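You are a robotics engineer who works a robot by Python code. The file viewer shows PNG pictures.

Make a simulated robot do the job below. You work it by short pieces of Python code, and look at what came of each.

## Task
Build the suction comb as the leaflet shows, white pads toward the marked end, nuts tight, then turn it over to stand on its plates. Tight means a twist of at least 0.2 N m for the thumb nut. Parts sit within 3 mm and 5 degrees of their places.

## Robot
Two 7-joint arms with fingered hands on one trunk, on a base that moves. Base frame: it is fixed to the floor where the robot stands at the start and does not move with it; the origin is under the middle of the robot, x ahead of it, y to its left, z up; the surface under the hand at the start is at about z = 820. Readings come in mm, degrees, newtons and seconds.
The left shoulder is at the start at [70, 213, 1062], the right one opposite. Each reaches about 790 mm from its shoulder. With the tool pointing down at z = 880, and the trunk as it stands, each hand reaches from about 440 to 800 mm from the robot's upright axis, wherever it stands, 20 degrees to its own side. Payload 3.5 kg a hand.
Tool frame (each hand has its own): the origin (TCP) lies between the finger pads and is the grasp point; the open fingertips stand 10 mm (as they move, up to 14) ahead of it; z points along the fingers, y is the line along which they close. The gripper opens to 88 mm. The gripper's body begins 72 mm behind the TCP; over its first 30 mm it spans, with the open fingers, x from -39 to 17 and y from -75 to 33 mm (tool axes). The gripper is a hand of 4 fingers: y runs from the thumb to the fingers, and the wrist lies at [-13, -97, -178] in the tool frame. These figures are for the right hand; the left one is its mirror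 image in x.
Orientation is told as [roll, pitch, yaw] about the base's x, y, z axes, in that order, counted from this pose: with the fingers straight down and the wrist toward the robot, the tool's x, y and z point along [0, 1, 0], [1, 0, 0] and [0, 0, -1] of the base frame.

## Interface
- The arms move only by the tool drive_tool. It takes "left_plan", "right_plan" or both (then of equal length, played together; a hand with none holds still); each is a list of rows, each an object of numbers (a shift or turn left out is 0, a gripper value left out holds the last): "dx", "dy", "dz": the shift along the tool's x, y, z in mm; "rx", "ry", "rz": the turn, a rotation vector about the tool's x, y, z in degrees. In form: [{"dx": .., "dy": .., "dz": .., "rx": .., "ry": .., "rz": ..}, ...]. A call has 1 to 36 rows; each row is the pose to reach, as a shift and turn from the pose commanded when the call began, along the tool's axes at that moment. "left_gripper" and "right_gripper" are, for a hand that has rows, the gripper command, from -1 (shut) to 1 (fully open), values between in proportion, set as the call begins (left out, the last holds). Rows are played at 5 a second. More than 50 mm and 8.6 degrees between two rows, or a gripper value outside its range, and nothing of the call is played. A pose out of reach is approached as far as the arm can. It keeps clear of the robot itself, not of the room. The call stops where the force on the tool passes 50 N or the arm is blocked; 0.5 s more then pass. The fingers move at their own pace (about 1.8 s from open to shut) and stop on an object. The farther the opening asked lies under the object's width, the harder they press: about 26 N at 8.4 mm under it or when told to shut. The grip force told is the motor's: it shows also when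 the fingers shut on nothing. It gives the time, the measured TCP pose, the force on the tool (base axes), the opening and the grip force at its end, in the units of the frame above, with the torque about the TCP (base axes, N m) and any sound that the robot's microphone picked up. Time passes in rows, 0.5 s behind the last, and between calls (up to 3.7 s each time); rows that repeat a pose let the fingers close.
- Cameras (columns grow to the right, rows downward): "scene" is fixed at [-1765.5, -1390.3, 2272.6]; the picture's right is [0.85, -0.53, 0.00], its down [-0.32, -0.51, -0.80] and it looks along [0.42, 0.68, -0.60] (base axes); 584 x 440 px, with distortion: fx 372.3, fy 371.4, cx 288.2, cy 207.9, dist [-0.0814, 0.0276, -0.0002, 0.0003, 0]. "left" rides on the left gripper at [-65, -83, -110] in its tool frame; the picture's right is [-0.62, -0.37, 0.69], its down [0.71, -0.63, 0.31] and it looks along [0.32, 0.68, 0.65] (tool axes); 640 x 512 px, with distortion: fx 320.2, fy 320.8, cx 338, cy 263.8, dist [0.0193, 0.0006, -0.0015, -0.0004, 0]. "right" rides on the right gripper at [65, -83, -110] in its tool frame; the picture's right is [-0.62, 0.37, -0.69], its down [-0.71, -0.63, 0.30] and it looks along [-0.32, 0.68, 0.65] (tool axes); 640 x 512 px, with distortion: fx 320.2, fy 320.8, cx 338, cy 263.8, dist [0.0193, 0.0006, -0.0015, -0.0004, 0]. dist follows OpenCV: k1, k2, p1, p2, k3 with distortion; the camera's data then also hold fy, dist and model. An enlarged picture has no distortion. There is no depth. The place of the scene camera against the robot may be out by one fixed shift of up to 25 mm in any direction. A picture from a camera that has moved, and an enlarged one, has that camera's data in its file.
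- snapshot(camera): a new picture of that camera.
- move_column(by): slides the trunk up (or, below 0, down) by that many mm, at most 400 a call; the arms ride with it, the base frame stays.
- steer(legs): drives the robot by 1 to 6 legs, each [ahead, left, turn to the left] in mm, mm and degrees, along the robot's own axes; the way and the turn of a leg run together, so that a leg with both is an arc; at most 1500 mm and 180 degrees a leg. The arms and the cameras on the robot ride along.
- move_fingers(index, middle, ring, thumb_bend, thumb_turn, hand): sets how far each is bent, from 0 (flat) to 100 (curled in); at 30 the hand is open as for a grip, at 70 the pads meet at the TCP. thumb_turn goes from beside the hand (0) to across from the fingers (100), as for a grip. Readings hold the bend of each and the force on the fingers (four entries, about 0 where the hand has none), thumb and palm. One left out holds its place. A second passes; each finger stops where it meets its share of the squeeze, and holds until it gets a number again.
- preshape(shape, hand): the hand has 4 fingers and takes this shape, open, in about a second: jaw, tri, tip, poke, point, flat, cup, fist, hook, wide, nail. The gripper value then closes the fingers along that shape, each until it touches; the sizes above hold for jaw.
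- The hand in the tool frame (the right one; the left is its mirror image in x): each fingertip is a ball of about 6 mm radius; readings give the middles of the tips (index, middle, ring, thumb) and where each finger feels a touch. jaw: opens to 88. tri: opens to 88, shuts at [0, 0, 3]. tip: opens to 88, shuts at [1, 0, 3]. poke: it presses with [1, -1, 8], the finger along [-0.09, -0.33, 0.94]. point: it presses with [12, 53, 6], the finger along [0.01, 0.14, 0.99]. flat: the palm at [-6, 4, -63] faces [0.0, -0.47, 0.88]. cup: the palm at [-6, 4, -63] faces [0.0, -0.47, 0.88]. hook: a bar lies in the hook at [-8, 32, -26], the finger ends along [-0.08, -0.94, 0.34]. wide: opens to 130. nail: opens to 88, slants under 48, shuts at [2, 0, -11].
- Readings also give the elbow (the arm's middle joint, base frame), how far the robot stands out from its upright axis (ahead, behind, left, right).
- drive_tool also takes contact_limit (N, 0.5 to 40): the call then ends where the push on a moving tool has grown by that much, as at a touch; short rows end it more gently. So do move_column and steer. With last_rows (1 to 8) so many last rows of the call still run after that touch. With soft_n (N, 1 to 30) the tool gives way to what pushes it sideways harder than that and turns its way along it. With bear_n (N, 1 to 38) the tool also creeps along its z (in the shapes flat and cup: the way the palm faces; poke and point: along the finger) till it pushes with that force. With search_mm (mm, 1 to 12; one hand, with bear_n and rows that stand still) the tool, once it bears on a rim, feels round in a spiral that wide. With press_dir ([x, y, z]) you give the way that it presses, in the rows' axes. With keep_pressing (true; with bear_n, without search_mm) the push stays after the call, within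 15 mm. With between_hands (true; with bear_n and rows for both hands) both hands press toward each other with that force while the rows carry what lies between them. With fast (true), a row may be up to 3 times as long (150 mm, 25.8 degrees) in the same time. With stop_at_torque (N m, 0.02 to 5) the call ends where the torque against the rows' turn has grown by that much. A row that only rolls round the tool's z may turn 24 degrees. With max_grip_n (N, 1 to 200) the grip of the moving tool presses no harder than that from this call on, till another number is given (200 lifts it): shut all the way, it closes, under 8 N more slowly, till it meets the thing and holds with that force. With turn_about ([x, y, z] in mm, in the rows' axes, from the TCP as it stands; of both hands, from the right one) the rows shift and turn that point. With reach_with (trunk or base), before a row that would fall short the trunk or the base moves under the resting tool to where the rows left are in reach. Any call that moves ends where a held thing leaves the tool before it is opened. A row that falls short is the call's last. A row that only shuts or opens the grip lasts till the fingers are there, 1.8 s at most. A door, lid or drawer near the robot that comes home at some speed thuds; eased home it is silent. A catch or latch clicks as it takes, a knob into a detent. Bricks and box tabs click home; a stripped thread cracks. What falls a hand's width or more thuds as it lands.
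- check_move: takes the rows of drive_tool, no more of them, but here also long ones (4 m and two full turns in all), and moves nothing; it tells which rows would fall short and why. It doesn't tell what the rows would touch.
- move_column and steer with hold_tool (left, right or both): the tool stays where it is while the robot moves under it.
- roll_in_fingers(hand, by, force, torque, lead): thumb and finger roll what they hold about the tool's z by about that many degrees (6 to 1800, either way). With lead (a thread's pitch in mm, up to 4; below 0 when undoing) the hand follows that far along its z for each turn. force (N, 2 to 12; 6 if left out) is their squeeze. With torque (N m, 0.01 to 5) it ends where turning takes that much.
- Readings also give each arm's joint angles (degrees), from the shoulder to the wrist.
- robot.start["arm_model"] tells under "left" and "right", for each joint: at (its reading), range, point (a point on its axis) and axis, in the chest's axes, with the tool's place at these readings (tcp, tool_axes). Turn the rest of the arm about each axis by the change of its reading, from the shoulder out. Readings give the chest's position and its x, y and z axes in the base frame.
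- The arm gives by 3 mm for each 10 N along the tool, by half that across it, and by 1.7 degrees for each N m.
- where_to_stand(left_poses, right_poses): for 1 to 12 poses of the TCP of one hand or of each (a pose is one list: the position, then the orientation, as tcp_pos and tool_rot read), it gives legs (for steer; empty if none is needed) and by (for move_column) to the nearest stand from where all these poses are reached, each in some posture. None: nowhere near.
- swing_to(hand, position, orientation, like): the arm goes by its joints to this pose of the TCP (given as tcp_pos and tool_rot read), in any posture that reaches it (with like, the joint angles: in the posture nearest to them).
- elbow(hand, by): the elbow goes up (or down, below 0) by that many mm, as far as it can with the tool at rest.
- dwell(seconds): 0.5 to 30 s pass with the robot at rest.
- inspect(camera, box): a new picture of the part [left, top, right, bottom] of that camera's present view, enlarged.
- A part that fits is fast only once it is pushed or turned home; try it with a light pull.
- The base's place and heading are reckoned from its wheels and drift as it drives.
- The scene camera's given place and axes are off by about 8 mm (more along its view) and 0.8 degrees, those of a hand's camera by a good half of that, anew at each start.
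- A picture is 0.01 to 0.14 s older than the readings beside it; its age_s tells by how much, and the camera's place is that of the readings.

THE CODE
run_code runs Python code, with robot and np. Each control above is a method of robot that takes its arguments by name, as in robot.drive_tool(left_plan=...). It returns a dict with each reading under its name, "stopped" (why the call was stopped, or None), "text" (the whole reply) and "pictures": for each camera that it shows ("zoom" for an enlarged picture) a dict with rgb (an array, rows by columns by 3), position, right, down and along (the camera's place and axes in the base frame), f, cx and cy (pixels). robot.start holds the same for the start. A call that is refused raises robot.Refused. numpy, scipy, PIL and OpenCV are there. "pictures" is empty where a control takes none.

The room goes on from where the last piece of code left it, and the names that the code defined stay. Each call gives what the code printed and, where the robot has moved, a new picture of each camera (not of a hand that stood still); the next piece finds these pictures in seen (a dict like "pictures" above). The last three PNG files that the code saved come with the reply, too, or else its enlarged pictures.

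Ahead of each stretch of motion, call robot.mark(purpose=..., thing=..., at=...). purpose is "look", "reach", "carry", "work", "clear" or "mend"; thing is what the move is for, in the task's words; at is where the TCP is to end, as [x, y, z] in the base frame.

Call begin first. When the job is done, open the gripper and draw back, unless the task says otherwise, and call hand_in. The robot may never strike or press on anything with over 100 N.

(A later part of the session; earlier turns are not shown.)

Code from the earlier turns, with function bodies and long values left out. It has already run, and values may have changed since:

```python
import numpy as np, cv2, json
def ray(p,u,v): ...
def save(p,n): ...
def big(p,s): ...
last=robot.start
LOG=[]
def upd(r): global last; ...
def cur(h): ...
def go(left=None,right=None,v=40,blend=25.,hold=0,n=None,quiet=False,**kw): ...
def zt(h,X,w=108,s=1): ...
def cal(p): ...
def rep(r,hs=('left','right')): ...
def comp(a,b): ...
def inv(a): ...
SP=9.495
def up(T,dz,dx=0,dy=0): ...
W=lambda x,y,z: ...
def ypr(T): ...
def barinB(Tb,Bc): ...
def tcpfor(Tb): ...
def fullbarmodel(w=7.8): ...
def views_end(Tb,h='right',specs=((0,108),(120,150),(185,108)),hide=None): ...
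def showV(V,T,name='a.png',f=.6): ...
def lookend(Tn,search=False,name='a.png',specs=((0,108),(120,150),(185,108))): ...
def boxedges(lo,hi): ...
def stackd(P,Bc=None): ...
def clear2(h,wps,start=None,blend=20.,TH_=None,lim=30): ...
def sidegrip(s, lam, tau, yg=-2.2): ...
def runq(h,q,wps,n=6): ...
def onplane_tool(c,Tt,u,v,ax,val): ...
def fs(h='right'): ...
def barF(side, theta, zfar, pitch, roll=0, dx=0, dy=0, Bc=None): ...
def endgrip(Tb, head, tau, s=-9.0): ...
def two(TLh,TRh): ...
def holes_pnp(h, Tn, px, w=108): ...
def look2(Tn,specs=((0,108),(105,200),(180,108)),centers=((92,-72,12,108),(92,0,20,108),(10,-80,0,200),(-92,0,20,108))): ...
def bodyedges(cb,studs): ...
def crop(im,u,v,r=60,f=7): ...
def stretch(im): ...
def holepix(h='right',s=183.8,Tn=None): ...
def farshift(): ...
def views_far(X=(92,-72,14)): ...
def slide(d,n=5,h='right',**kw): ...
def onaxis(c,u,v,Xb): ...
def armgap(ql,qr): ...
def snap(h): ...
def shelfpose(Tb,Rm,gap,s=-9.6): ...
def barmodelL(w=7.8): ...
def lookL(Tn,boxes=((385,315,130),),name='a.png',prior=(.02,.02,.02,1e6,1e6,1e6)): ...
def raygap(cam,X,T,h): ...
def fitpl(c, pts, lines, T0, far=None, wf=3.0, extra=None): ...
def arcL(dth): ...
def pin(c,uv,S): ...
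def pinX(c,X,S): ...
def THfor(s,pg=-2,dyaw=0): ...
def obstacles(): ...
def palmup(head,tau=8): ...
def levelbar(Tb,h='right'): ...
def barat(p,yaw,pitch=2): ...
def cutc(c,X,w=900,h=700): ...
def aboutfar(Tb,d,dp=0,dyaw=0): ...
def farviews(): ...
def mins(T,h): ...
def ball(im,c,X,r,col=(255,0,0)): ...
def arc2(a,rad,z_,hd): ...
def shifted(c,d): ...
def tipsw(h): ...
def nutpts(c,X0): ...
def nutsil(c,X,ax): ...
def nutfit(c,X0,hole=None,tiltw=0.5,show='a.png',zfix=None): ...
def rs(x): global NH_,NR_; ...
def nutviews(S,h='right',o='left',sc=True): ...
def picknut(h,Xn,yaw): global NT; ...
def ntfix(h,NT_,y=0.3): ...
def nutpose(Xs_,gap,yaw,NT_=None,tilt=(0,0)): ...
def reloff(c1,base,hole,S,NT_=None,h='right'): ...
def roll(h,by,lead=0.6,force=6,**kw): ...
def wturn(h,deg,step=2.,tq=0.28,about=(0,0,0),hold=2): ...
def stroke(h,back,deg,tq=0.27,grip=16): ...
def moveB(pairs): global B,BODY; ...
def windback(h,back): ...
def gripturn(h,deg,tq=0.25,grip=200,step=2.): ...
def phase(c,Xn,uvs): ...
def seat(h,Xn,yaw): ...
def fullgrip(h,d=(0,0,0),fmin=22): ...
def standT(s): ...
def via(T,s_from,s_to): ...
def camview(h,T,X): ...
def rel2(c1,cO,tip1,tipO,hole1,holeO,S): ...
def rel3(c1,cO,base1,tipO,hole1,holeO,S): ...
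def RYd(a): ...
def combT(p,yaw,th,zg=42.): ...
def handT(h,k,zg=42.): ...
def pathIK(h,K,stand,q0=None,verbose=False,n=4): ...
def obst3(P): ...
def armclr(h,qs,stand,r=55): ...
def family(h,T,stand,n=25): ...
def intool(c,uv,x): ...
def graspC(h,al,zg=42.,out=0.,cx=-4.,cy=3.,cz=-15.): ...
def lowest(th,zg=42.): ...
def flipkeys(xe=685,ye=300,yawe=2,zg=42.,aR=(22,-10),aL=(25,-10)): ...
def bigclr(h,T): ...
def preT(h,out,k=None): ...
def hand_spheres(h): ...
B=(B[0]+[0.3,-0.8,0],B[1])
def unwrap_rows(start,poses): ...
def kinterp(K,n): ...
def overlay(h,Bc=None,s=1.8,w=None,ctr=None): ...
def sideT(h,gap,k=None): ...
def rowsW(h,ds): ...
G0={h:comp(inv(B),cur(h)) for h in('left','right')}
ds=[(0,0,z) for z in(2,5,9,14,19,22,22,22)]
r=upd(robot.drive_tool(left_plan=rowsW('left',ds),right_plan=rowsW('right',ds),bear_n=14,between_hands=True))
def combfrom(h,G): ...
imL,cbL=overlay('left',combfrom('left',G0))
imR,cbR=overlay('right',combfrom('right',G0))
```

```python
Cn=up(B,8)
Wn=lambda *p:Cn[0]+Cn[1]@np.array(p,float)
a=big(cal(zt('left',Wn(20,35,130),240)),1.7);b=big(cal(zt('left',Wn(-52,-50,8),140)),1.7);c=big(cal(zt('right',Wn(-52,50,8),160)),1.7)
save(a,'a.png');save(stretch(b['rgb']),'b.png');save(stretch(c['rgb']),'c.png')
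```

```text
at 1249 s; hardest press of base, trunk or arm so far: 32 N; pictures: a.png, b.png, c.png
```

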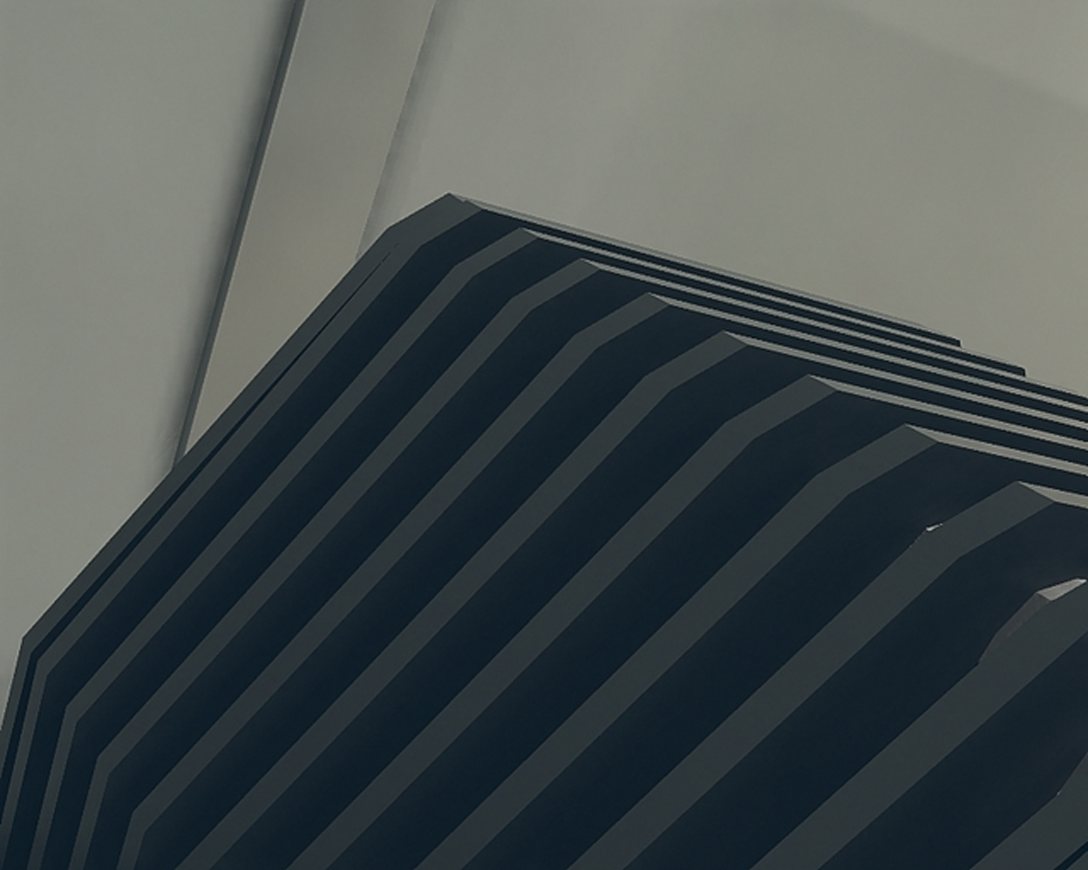

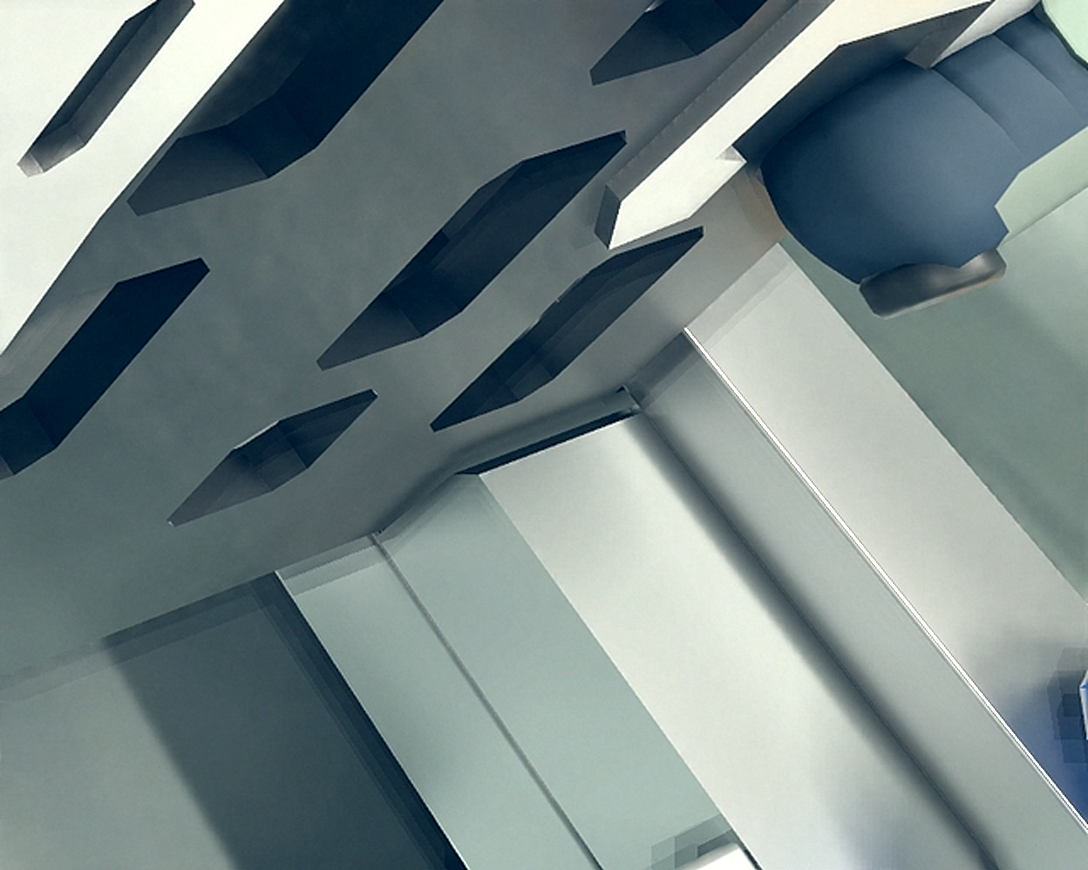

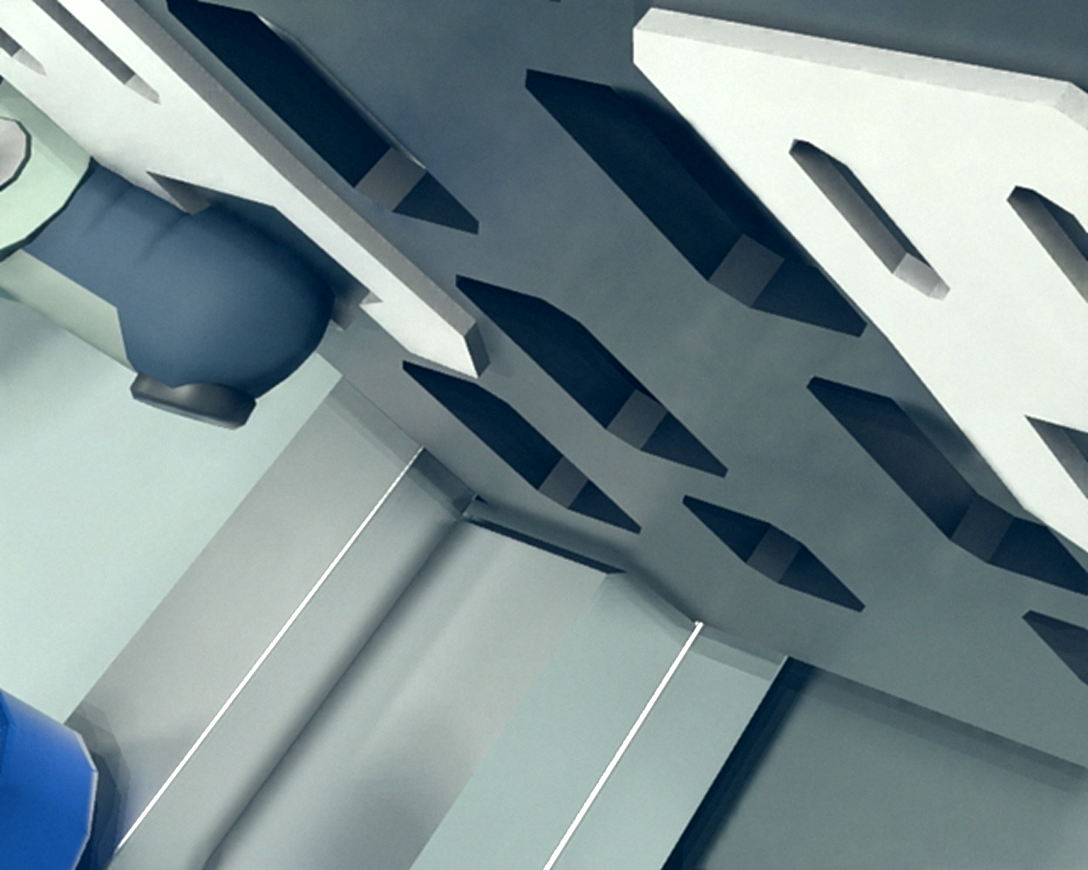

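```python
robot.mark(purpose='mend',thing='end plates of the suction comb',at=[815,265,884])
ds=[(0,0,-z) for z in(3,7,11,15,18,21,23,24,24,24)]
r=upd(robot.drive_tool(left_plan=rowsW('left',ds),right_plan=rowsW('right',ds),bear_n=12,between_hands=True));rep(r);fs('left');fs('right')
print(last.get('left_touch'),last.get('right_touch'))
a=big(cal(zt('left',W(20,35,130),240)),1.7);save(a,'a.png');b=big(cal(zt('left',W(-52,-50,8),140)),1.7);save(stretch(b['rgb']),'b.png')
```

```text
t 1252.5 stopped: None 
  left [821.4, 355.4, 886.9] [-65.0, -0.3, -1.8] F [-0.5, 12.5, 7.3] T [0.0, 0.04, 0.07] op 105.1 gf 25.6 q [69, 52, 65, 74, -22, -22, -26]
  right [814.7, 263.9, 887.4] [68.2, -0.3, -2.2] F [-3.1, -11.8, 7.0] T [0.01, 0.24, 0.11] op 105.7 gf 25.5 q [77, 11, 45, 68, -31, 11, -7]
  >> ['hardest press of base, trunk or arm so far: 32 N']
  t 1252.5 [25.0, 26.0, 24.0, 0.0, 100.0] [[-3.5, 57.9, -4.6], [9.4, 56.7, -0.1], [22.0, 58.2, -4.2], [5.0, -54.2, -1.7]] 105.1 25.6 [14.2, 7.5, 2.6, 0.1, 27.3, 0.1]
  t 1252.5 [23.0, 25.0, 23.0, 0.0, 100.0] [[4.1, 60.2, -5.1], [-9.3, 58.1, -0.9], [-22.4, 59.1, -5.1], [-5.9, -52.6, -2.1]] 105.7 25.5 [19.8, 8.9, 5.9, 0.0, 41.8, 0.0]
[[-5.6, 52.0, -21.0], [9.6, 52.7, 0.0], [23.6, 54.2, -4.2], [4.6, -49.9, -16.1]] [[5.6, 53.6, -20.1], [-9.7, 54.8, -1.4], [-22.9, 55.4, -6.9], [-4.8, -48.1, -15.9]]
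at 1256 s; hardest press of base, trunk or arm so far: 32 N; pictures: scene, right, left, a.png, b.png
```

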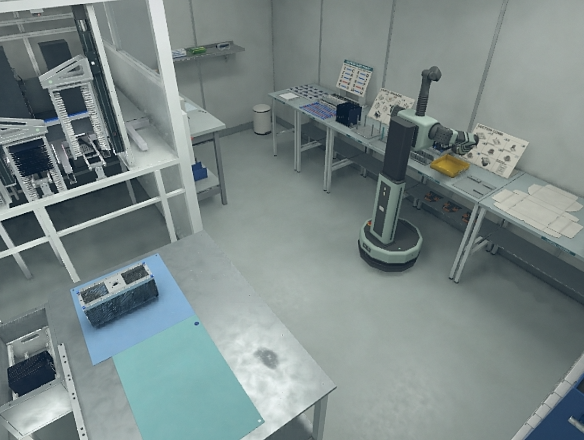

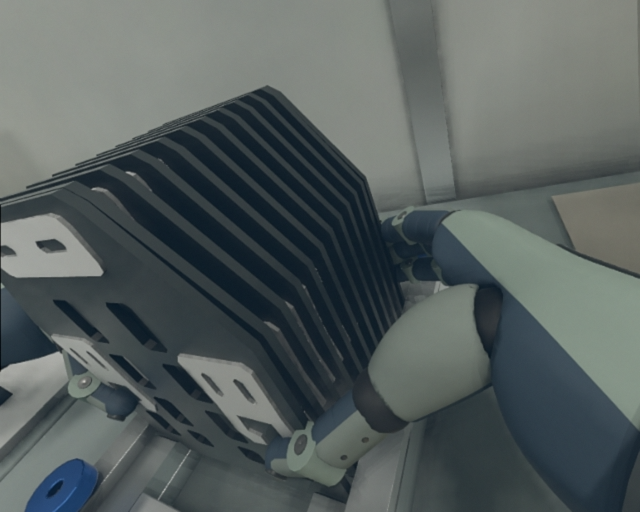

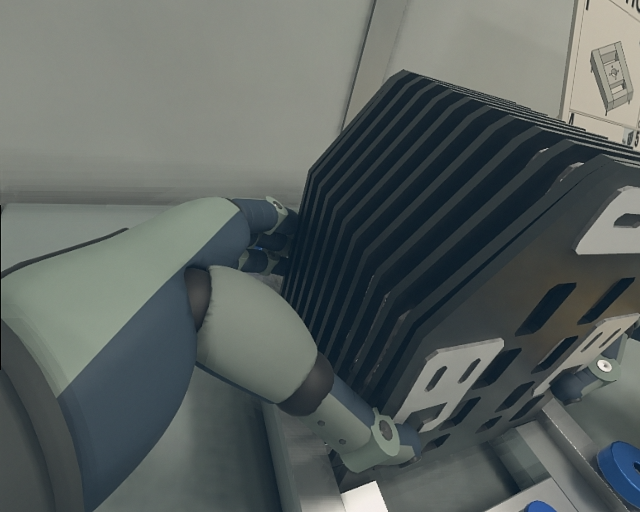

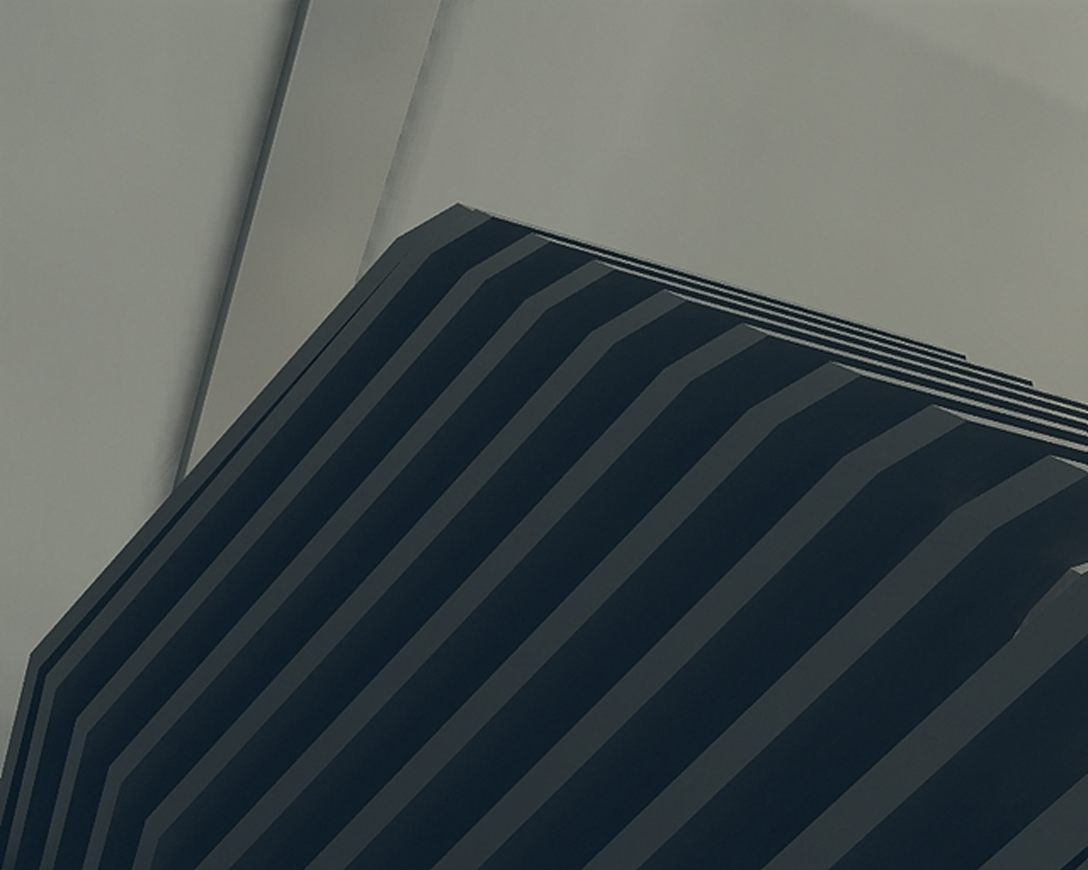

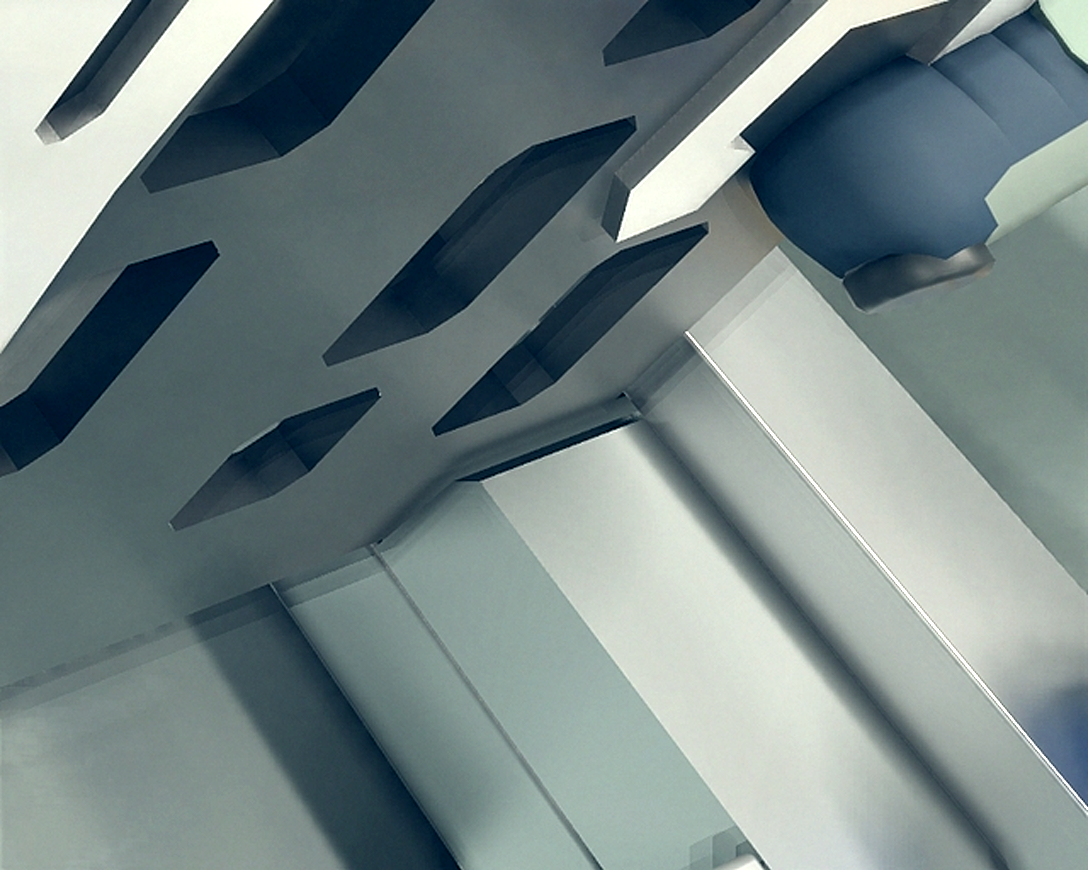

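```python
r=upd(robot.drive_tool(left_plan=[dict(dx=0)]*2,right_plan=[dict(dx=0)]*2,max_grip_n=4));rep(r);fs('left');fs('right')
print(last.get('left_touch'),last.get('right_touch'))
a=big(cal(zt('left',W(20,35,130),240)),1.7);save(a,'a.png');b=big(cal(zt('left',W(-52,-50,8),140)),1.7);save(stretch(b['rgb']),'b.png')
```

```text
t 1258.7 stopped: None 
  left [821.6, 355.0, 886.4] [-64.9, -0.2, -1.6] F [0.0, 10.1, 4.4] T [0.06, 0.07, 0.07] op 107.1 gf 5.2 q [69, 52, 65, 74, -21, -22, -26]
  right [815.5, 265.0, 885.7] [67.9, 0.1, -2.0] F [-1.5, -11.5, 5.0] T [-0.02, 0.3, 0.39] op 98.9 gf 5.5 q [77, 11, 45, 68, -30, 10, -7]
  >> ['hardest press of base, trunk or arm so far: 32 N']
  t 1258.7 [22.0, 25.0, 23.0, 0.0, 100.0] [[-4.8, 62.3, -5.9], [7.3, 56.9, 0.7], [22.1, 58.6, -5.3], [5.4, -55.6, -2.9]] 107.1 5.2 [3.4, 2.8, 0.1, 0.0, 7.5, 0.0]
  t 1258.7 [21.0, 24.0, 23.0, 0.0, 100.0] [[5.4, 61.4, -5.8], [-7.2, 58.0, -1.1], [-21.8, 59.0, -4.8], [-7.1, -59.1, -3.5]] 98.9 5.5 [5.9, 3.1, 1.9, 0.0, 15.8, 0.1]
[[-7.3, 51.5, -22.3], [9.3, 53.3, 0.5], None, [2.9, -49.7, -19.7]] [[7.1, 53.7, -19.9], [-8.6, 55.1, -0.1], [-21.6, 55.0, -6.7], [-3.0, -49.6, -15.6]]
at 1262 s; hardest press of base, trunk or arm so far: 32 N; pictures: scene, right, a.png, b.png
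```

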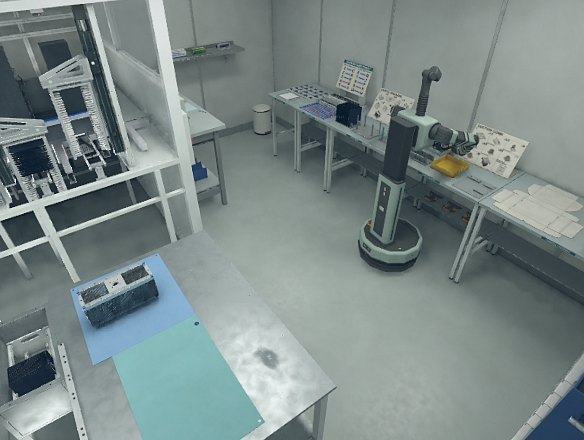

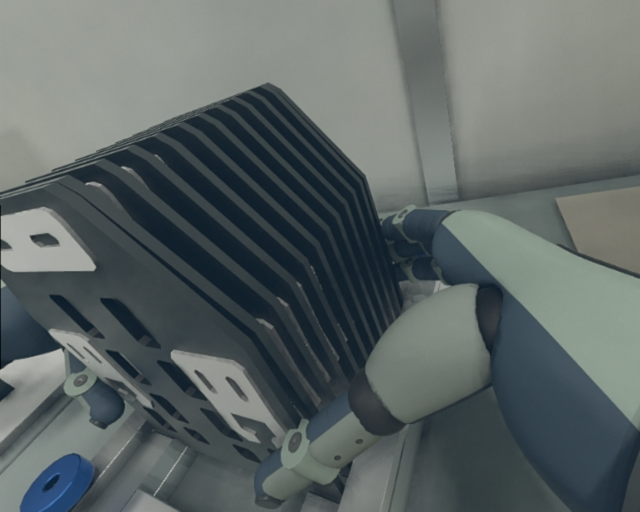

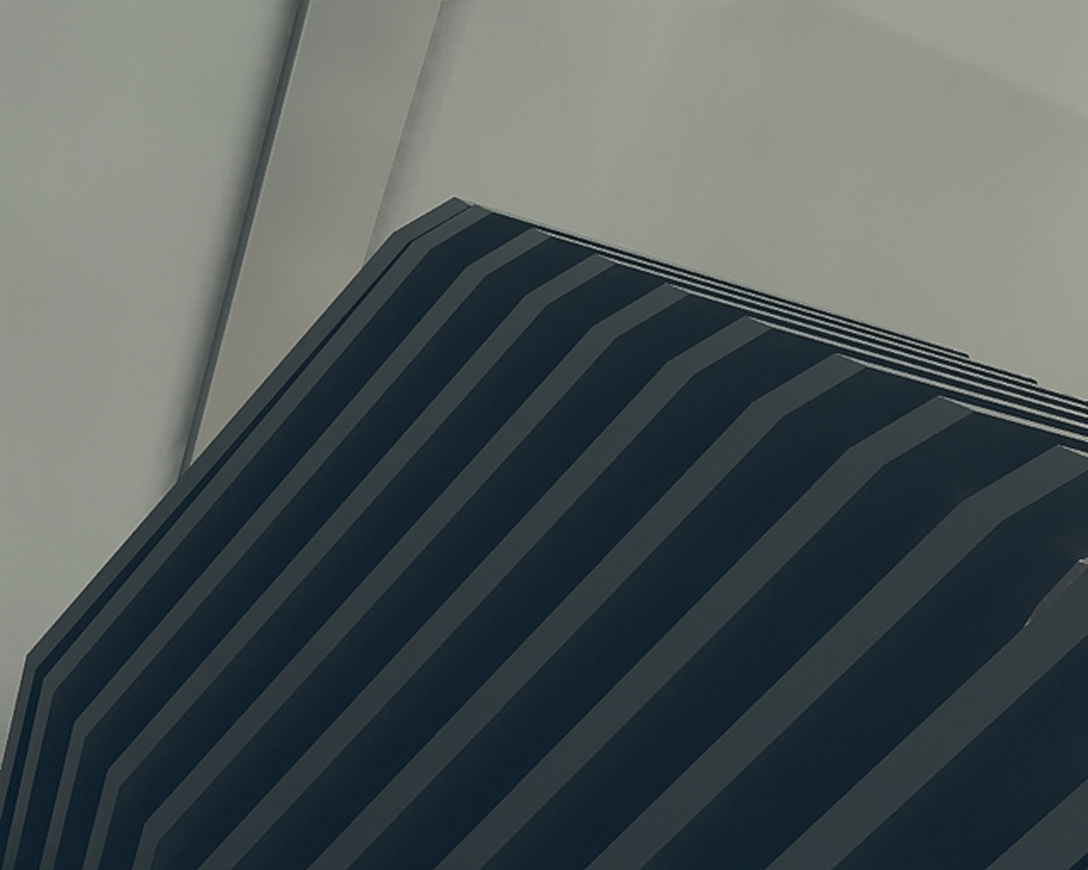

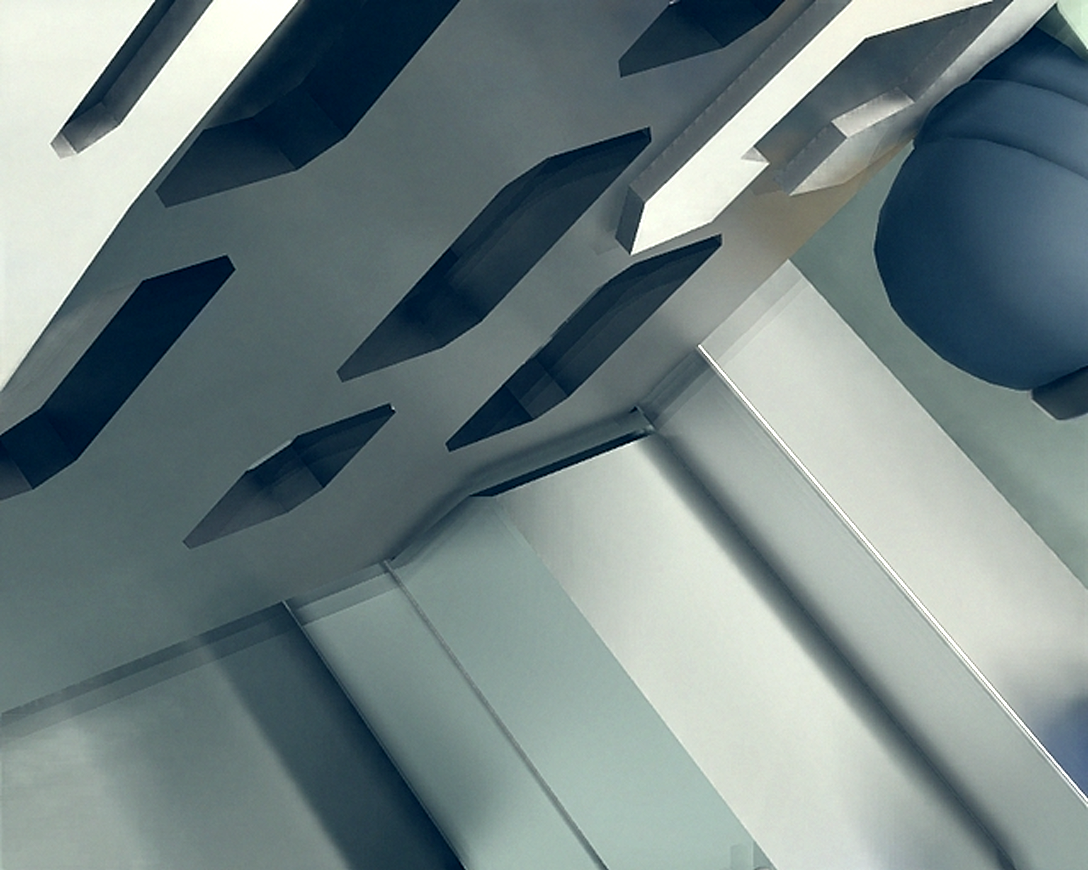

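```python
robot.mark(purpose='mend',thing='end plates of the suction comb',at=[815,235,900])
ey=B[1][:,1]
dl=[ey*a+[0,0,b] for a,b in((1.5,1),(4,2.5),(8,4),(14,7),(21,11),(27,15),(30,17))];dr=[-ey*a+[0,0,b] for a,b in((1.5,1),(4,2.5),(8,4),(14,7),(21,11),(27,15),(30,17))]
r=upd(robot.drive_tool(left_plan=rowsW('left',dl),right_plan=rowsW('right',dr),left_gripper=1,right_gripper=1,max_grip_n=200));rep(r);fs('left');fs('right')
imL,cbL=overlay('left');imR,cbR=overlay('right');save(imL,'a.png');save(imR,'b.png')
```

```text
t 1264.9 stopped: None 
  left [819.2, 377.9, 900.5] [-65.0, -0.1, -2.1] F [-0.5, -0.4, 0.3] T [-0.03, 0.02, -0.02] op 129.6 gf 0.1 q [71, 55, 64, 74, -21, -25, -26]
  right [812.3, 239.0, 900.0] [68.0, -0.5, -2.2] F [-0.1, 0.2, 0.4] T [0.0, 0.03, 0.01] op 129.9 gf 0.1 q [80, 16, 44, 75, -32, 11, -8]
  >> ['hardest press of base, trunk or arm so far: 32 N']
  t 1264.9 [13.0, 15.0, 12.0, 0.0, 100.0] [[-5.6, 69.6, -12.0], [8.6, 70.9, -11.1], [24.3, 71.2, -14.6], [-0.6, -71.1, -13.2]] 129.6 0.1 [0.0, 0.0, 0.0, 0.0, 0.1, 0.0]
  t 1264.9 [13.0, 15.0, 12.0, 0.0, 100.0] [[4.7, 70.1, -13.6], [-9.4, 70.5, -11.8], [-22.7, 71.0, -13.6], [0.3, -71.6, -13.2]] 129.9 0.1 [0.1, 0.0, 0.1, 0.0, 0.0, 0.0]
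at 1265 s; hardest press of base, trunk or arm so far: 32 N; pictures: scene, right, left, a.png, b.png
```

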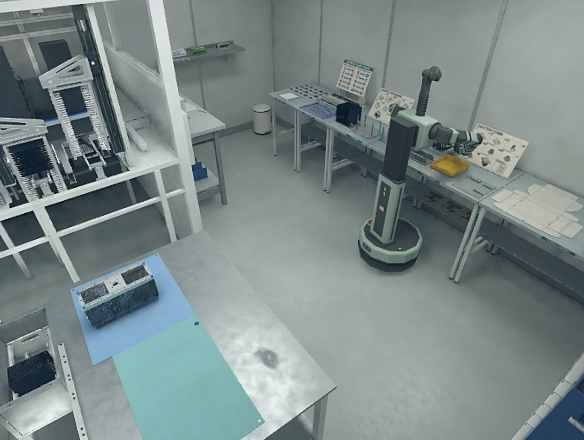

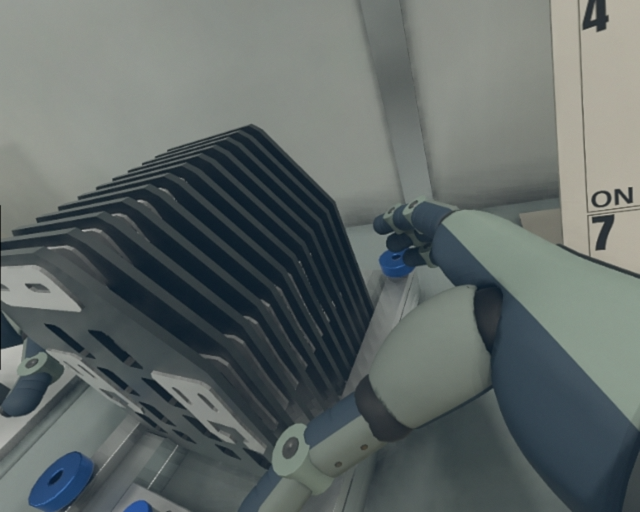

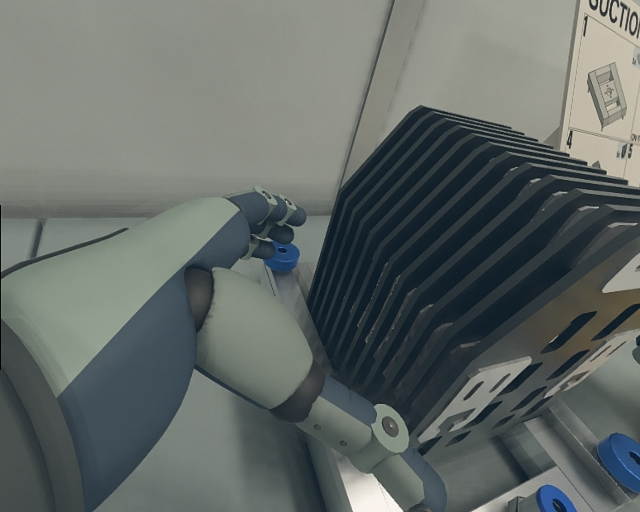

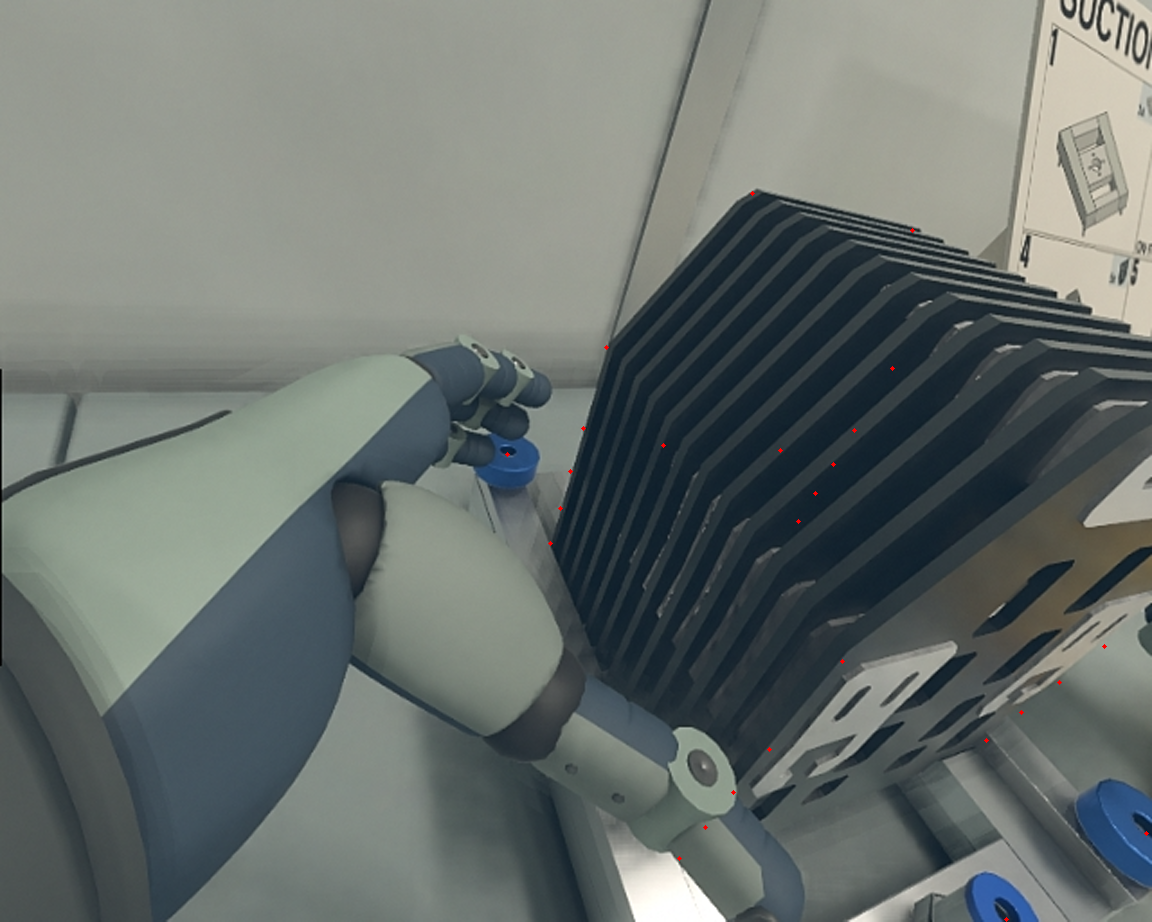

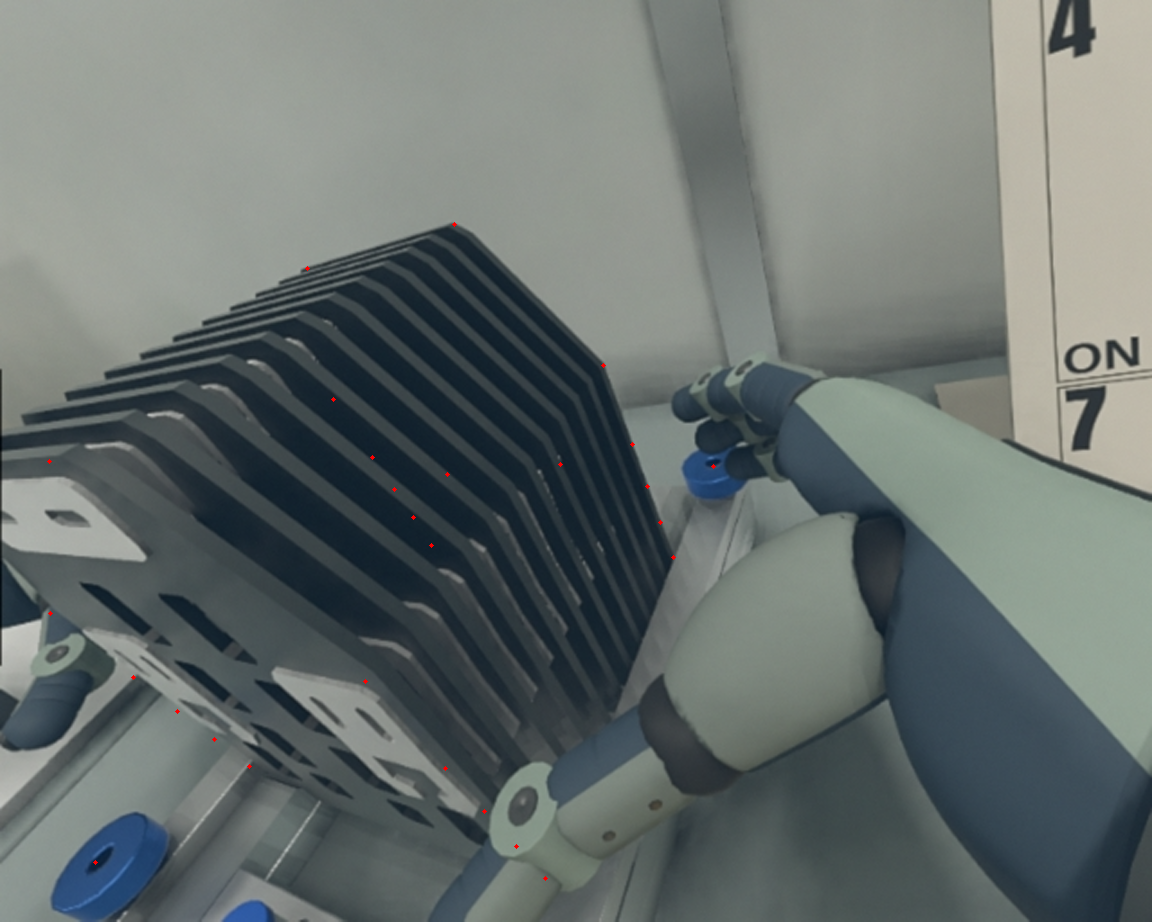

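```python
a=big(cal(zt('left',W(30,33,134),150)),1.7);b=big(cal(zt('right',W(-30,-33,134),200)),1.7);save(a,'a.png');save(b,'b.png');print(SP,last.get('heard'))
```

```text
9.495 None
at 1265 s; hardest press of base, trunk or arm so far: 32 N; pictures: a.png, b.png
```

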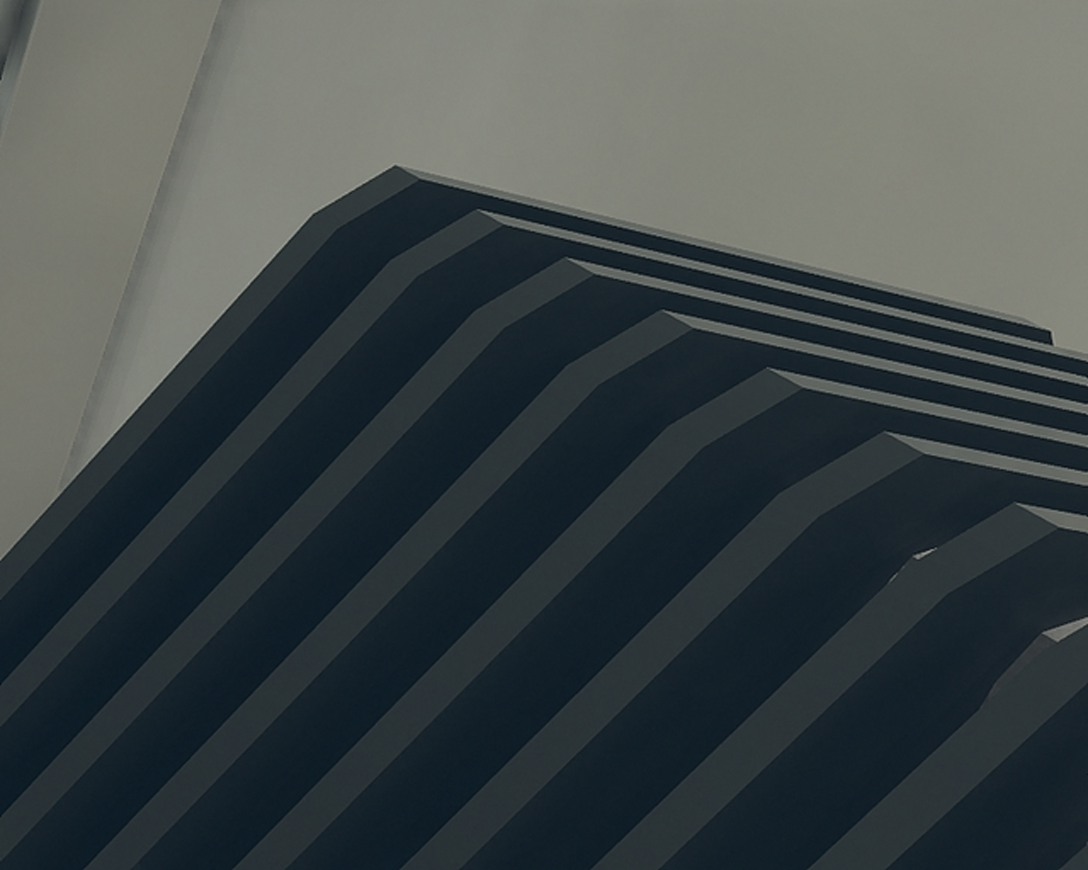

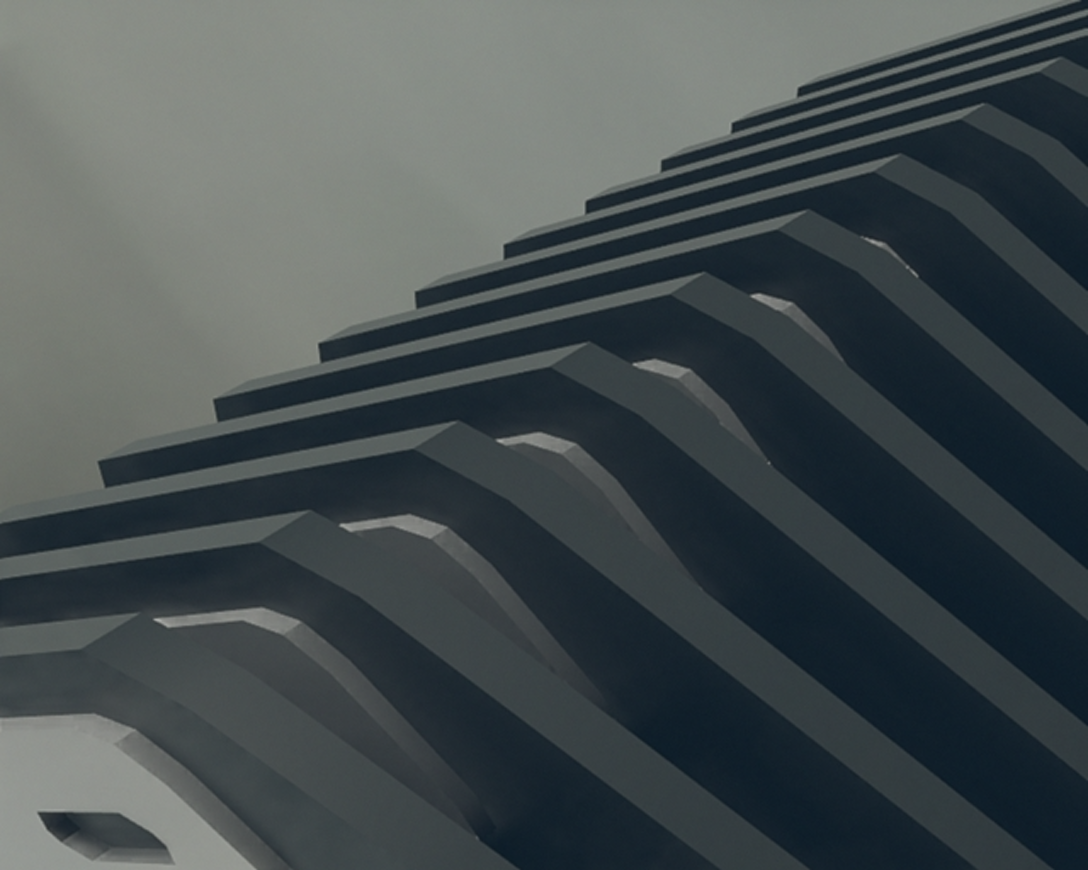

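```python
for l in LOG[-5:]:
    print(l['time_s'],[x for x in l['text'].split('\n') if not x.startswith(('left_','right_','trunk','robot x','stands','chest','time_s'))])
def tipx(c,uvs,y):
    out=[]
    for uv in uvs:
        o=B[1].T@(c['position']-B[0]);d=B[1].T@ray(c,*uv);P=o+d*(y-o[1])/d[1];out.append(P[[0,2]])
    return np.array(out)
A_=tipx(a,[(396,166),(478,210),(566,258),(663,310),(769,368),(886,432),(1015,503)],26);print(A_.round(2),np.diff(A_,axis=0).round(2))
A_=tipx(b,[(141,614),(310,511),(458,421),(589,342),(705,272),(807,210),(901,154)],-26);print(A_.round(2),np.diff(A_,axis=0).round(2))
```

```text
1235.6 ["right joints allow a turn about the tool's z of: [100.0, -30.0]", 'hardest press of base, trunk or arm so far: 32 N']
1242.6 ["left joints allow a turn about the tool's z of: [50.0, -120.0]", "right joints allow a turn about the tool's z of: [110.0, -40.0]", 'hardest press of base, trunk or arm so far: 32 N']
1252.5 ["left joints allow a turn about the tool's z of: [50.0, -120.0]", "right joints allow a turn about the tool's z of: [100.0, -30.0]", 'hardest press of base, trunk or arm so far: 32 N']
1258.7 ["left joints allow a turn about the tool's z of: [50.0, -120.0]", "right joints allow a turn about the tool's z of: [100.0, -30.0]", 'hardest press of base, trunk or arm so far: 32 N']
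1264.9 ["left joints allow a turn about the tool's z of: [40.0, -120.0]", "right joints allow a turn about the tool's z of: [110.0, -40.0]", 'hardest press of base, trunk or arm so far: 32 N']
[[ 60.96 137.18]
 [ 50.82 137.21]
 [ 40.82 137.2 ]
 [ 30.8  137.24]
 [ 20.82 137.22]
 [ 10.85 137.2 ]
 [  0.94 137.16]] [[-10.14   0.03]
 [-10.    -0.01]
 [-10.02   0.03]
 [ -9.99  -0.02]
 [ -9.97  -0.02]
 [ -9.91  -0.04]]
[[-47.84 135.83]
 [-37.84 135.93]
 [-27.83 136.02]
 [-17.81 136.07]
 [ -7.81 136.13]
 [  2.05 136.21]
 [ 12.08 136.22]] [[ 9.99  0.1 ]
 [10.01  0.09]
 [10.02  0.05]
 [10.    0.06]
 [ 9.85  0.08]
 [10.04  0.01]]
at 1265 s; hardest press of base, trunk or arm so far: 32 N; pictures: none, as the robot has not moved
```

```python
robot.mark(purpose='reach',thing='suction comb',at=[814,265,886])
wl=[sideT('left',3)];wr=[sideT('right',3)]
r=go(left=wl,right=wr,v=9,quiet=True)
r=upd(robot.drive_tool(left_plan=[dict(dx=0)]*6,right_plan=[dict(dx=0)]*6,bear_n=10,between_hands=True));rep(r);fs('left');fs('right')
print(last.get('left_touch'),last.get('right_touch'))
a=big(cal(zt('left',W(30,33,134),180)),1.7);b=big(cal(zt('right',W(-30,-33,134),220)),1.7);save(a,'a.png');save(b,'b.png')
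```

```text
t 1267.9 stopped: None 
  left [818.9, 354.3, 884.0] [-64.8, 0.1, -2.9] F [-2.7, 8.0, 0.0] T [-0.1, -0.04, -0.34] op 129.9 gf 0.0 q [70, 51, 64, 73, -22, -23, -26]
  right [813.9, 268.5, 885.2] [68.1, 0.2, -2.1] F [-4.8, -12.0, 0.8] T [0.08, -0.01, 0.5] op 129.8 gf 0.1 q [77, 10, 45, 68, -30, 11, -6]
  >> ['hardest press of base, trunk or arm so far: 32 N']
  t 1267.9 [13.0, 15.0, 12.0, 0.0, 100.0] [[-5.6, 69.6, -12.0], [8.6, 70.9, -11.1], [24.3, 71.2, -14.6], [1.6, -70.9, -13.5]] 129.9 0.0 [0.0, 0.0, 0.0, 0.0, 6.8, 0.0]
  t 1267.9 [13.0, 15.0, 12.0, 0.0, 100.0] [[5.5, 70.7, -13.1], [-9.4, 70.5, -11.8], [-22.7, 71.0, -13.6], [-0.4, -71.0, -14.4]] 129.8 0.1 [0.1, 0.1, 0.0, 0.1, 10.3, 0.1]
[None, None, None, [-0.6, -50.0, -20.2]] [None, None, None, [0.0, -48.8, -22.0]]
at 1268 s; hardest press of base, trunk or arm so far: 32 N; pictures: scene, right, left, a.png, b.png
```

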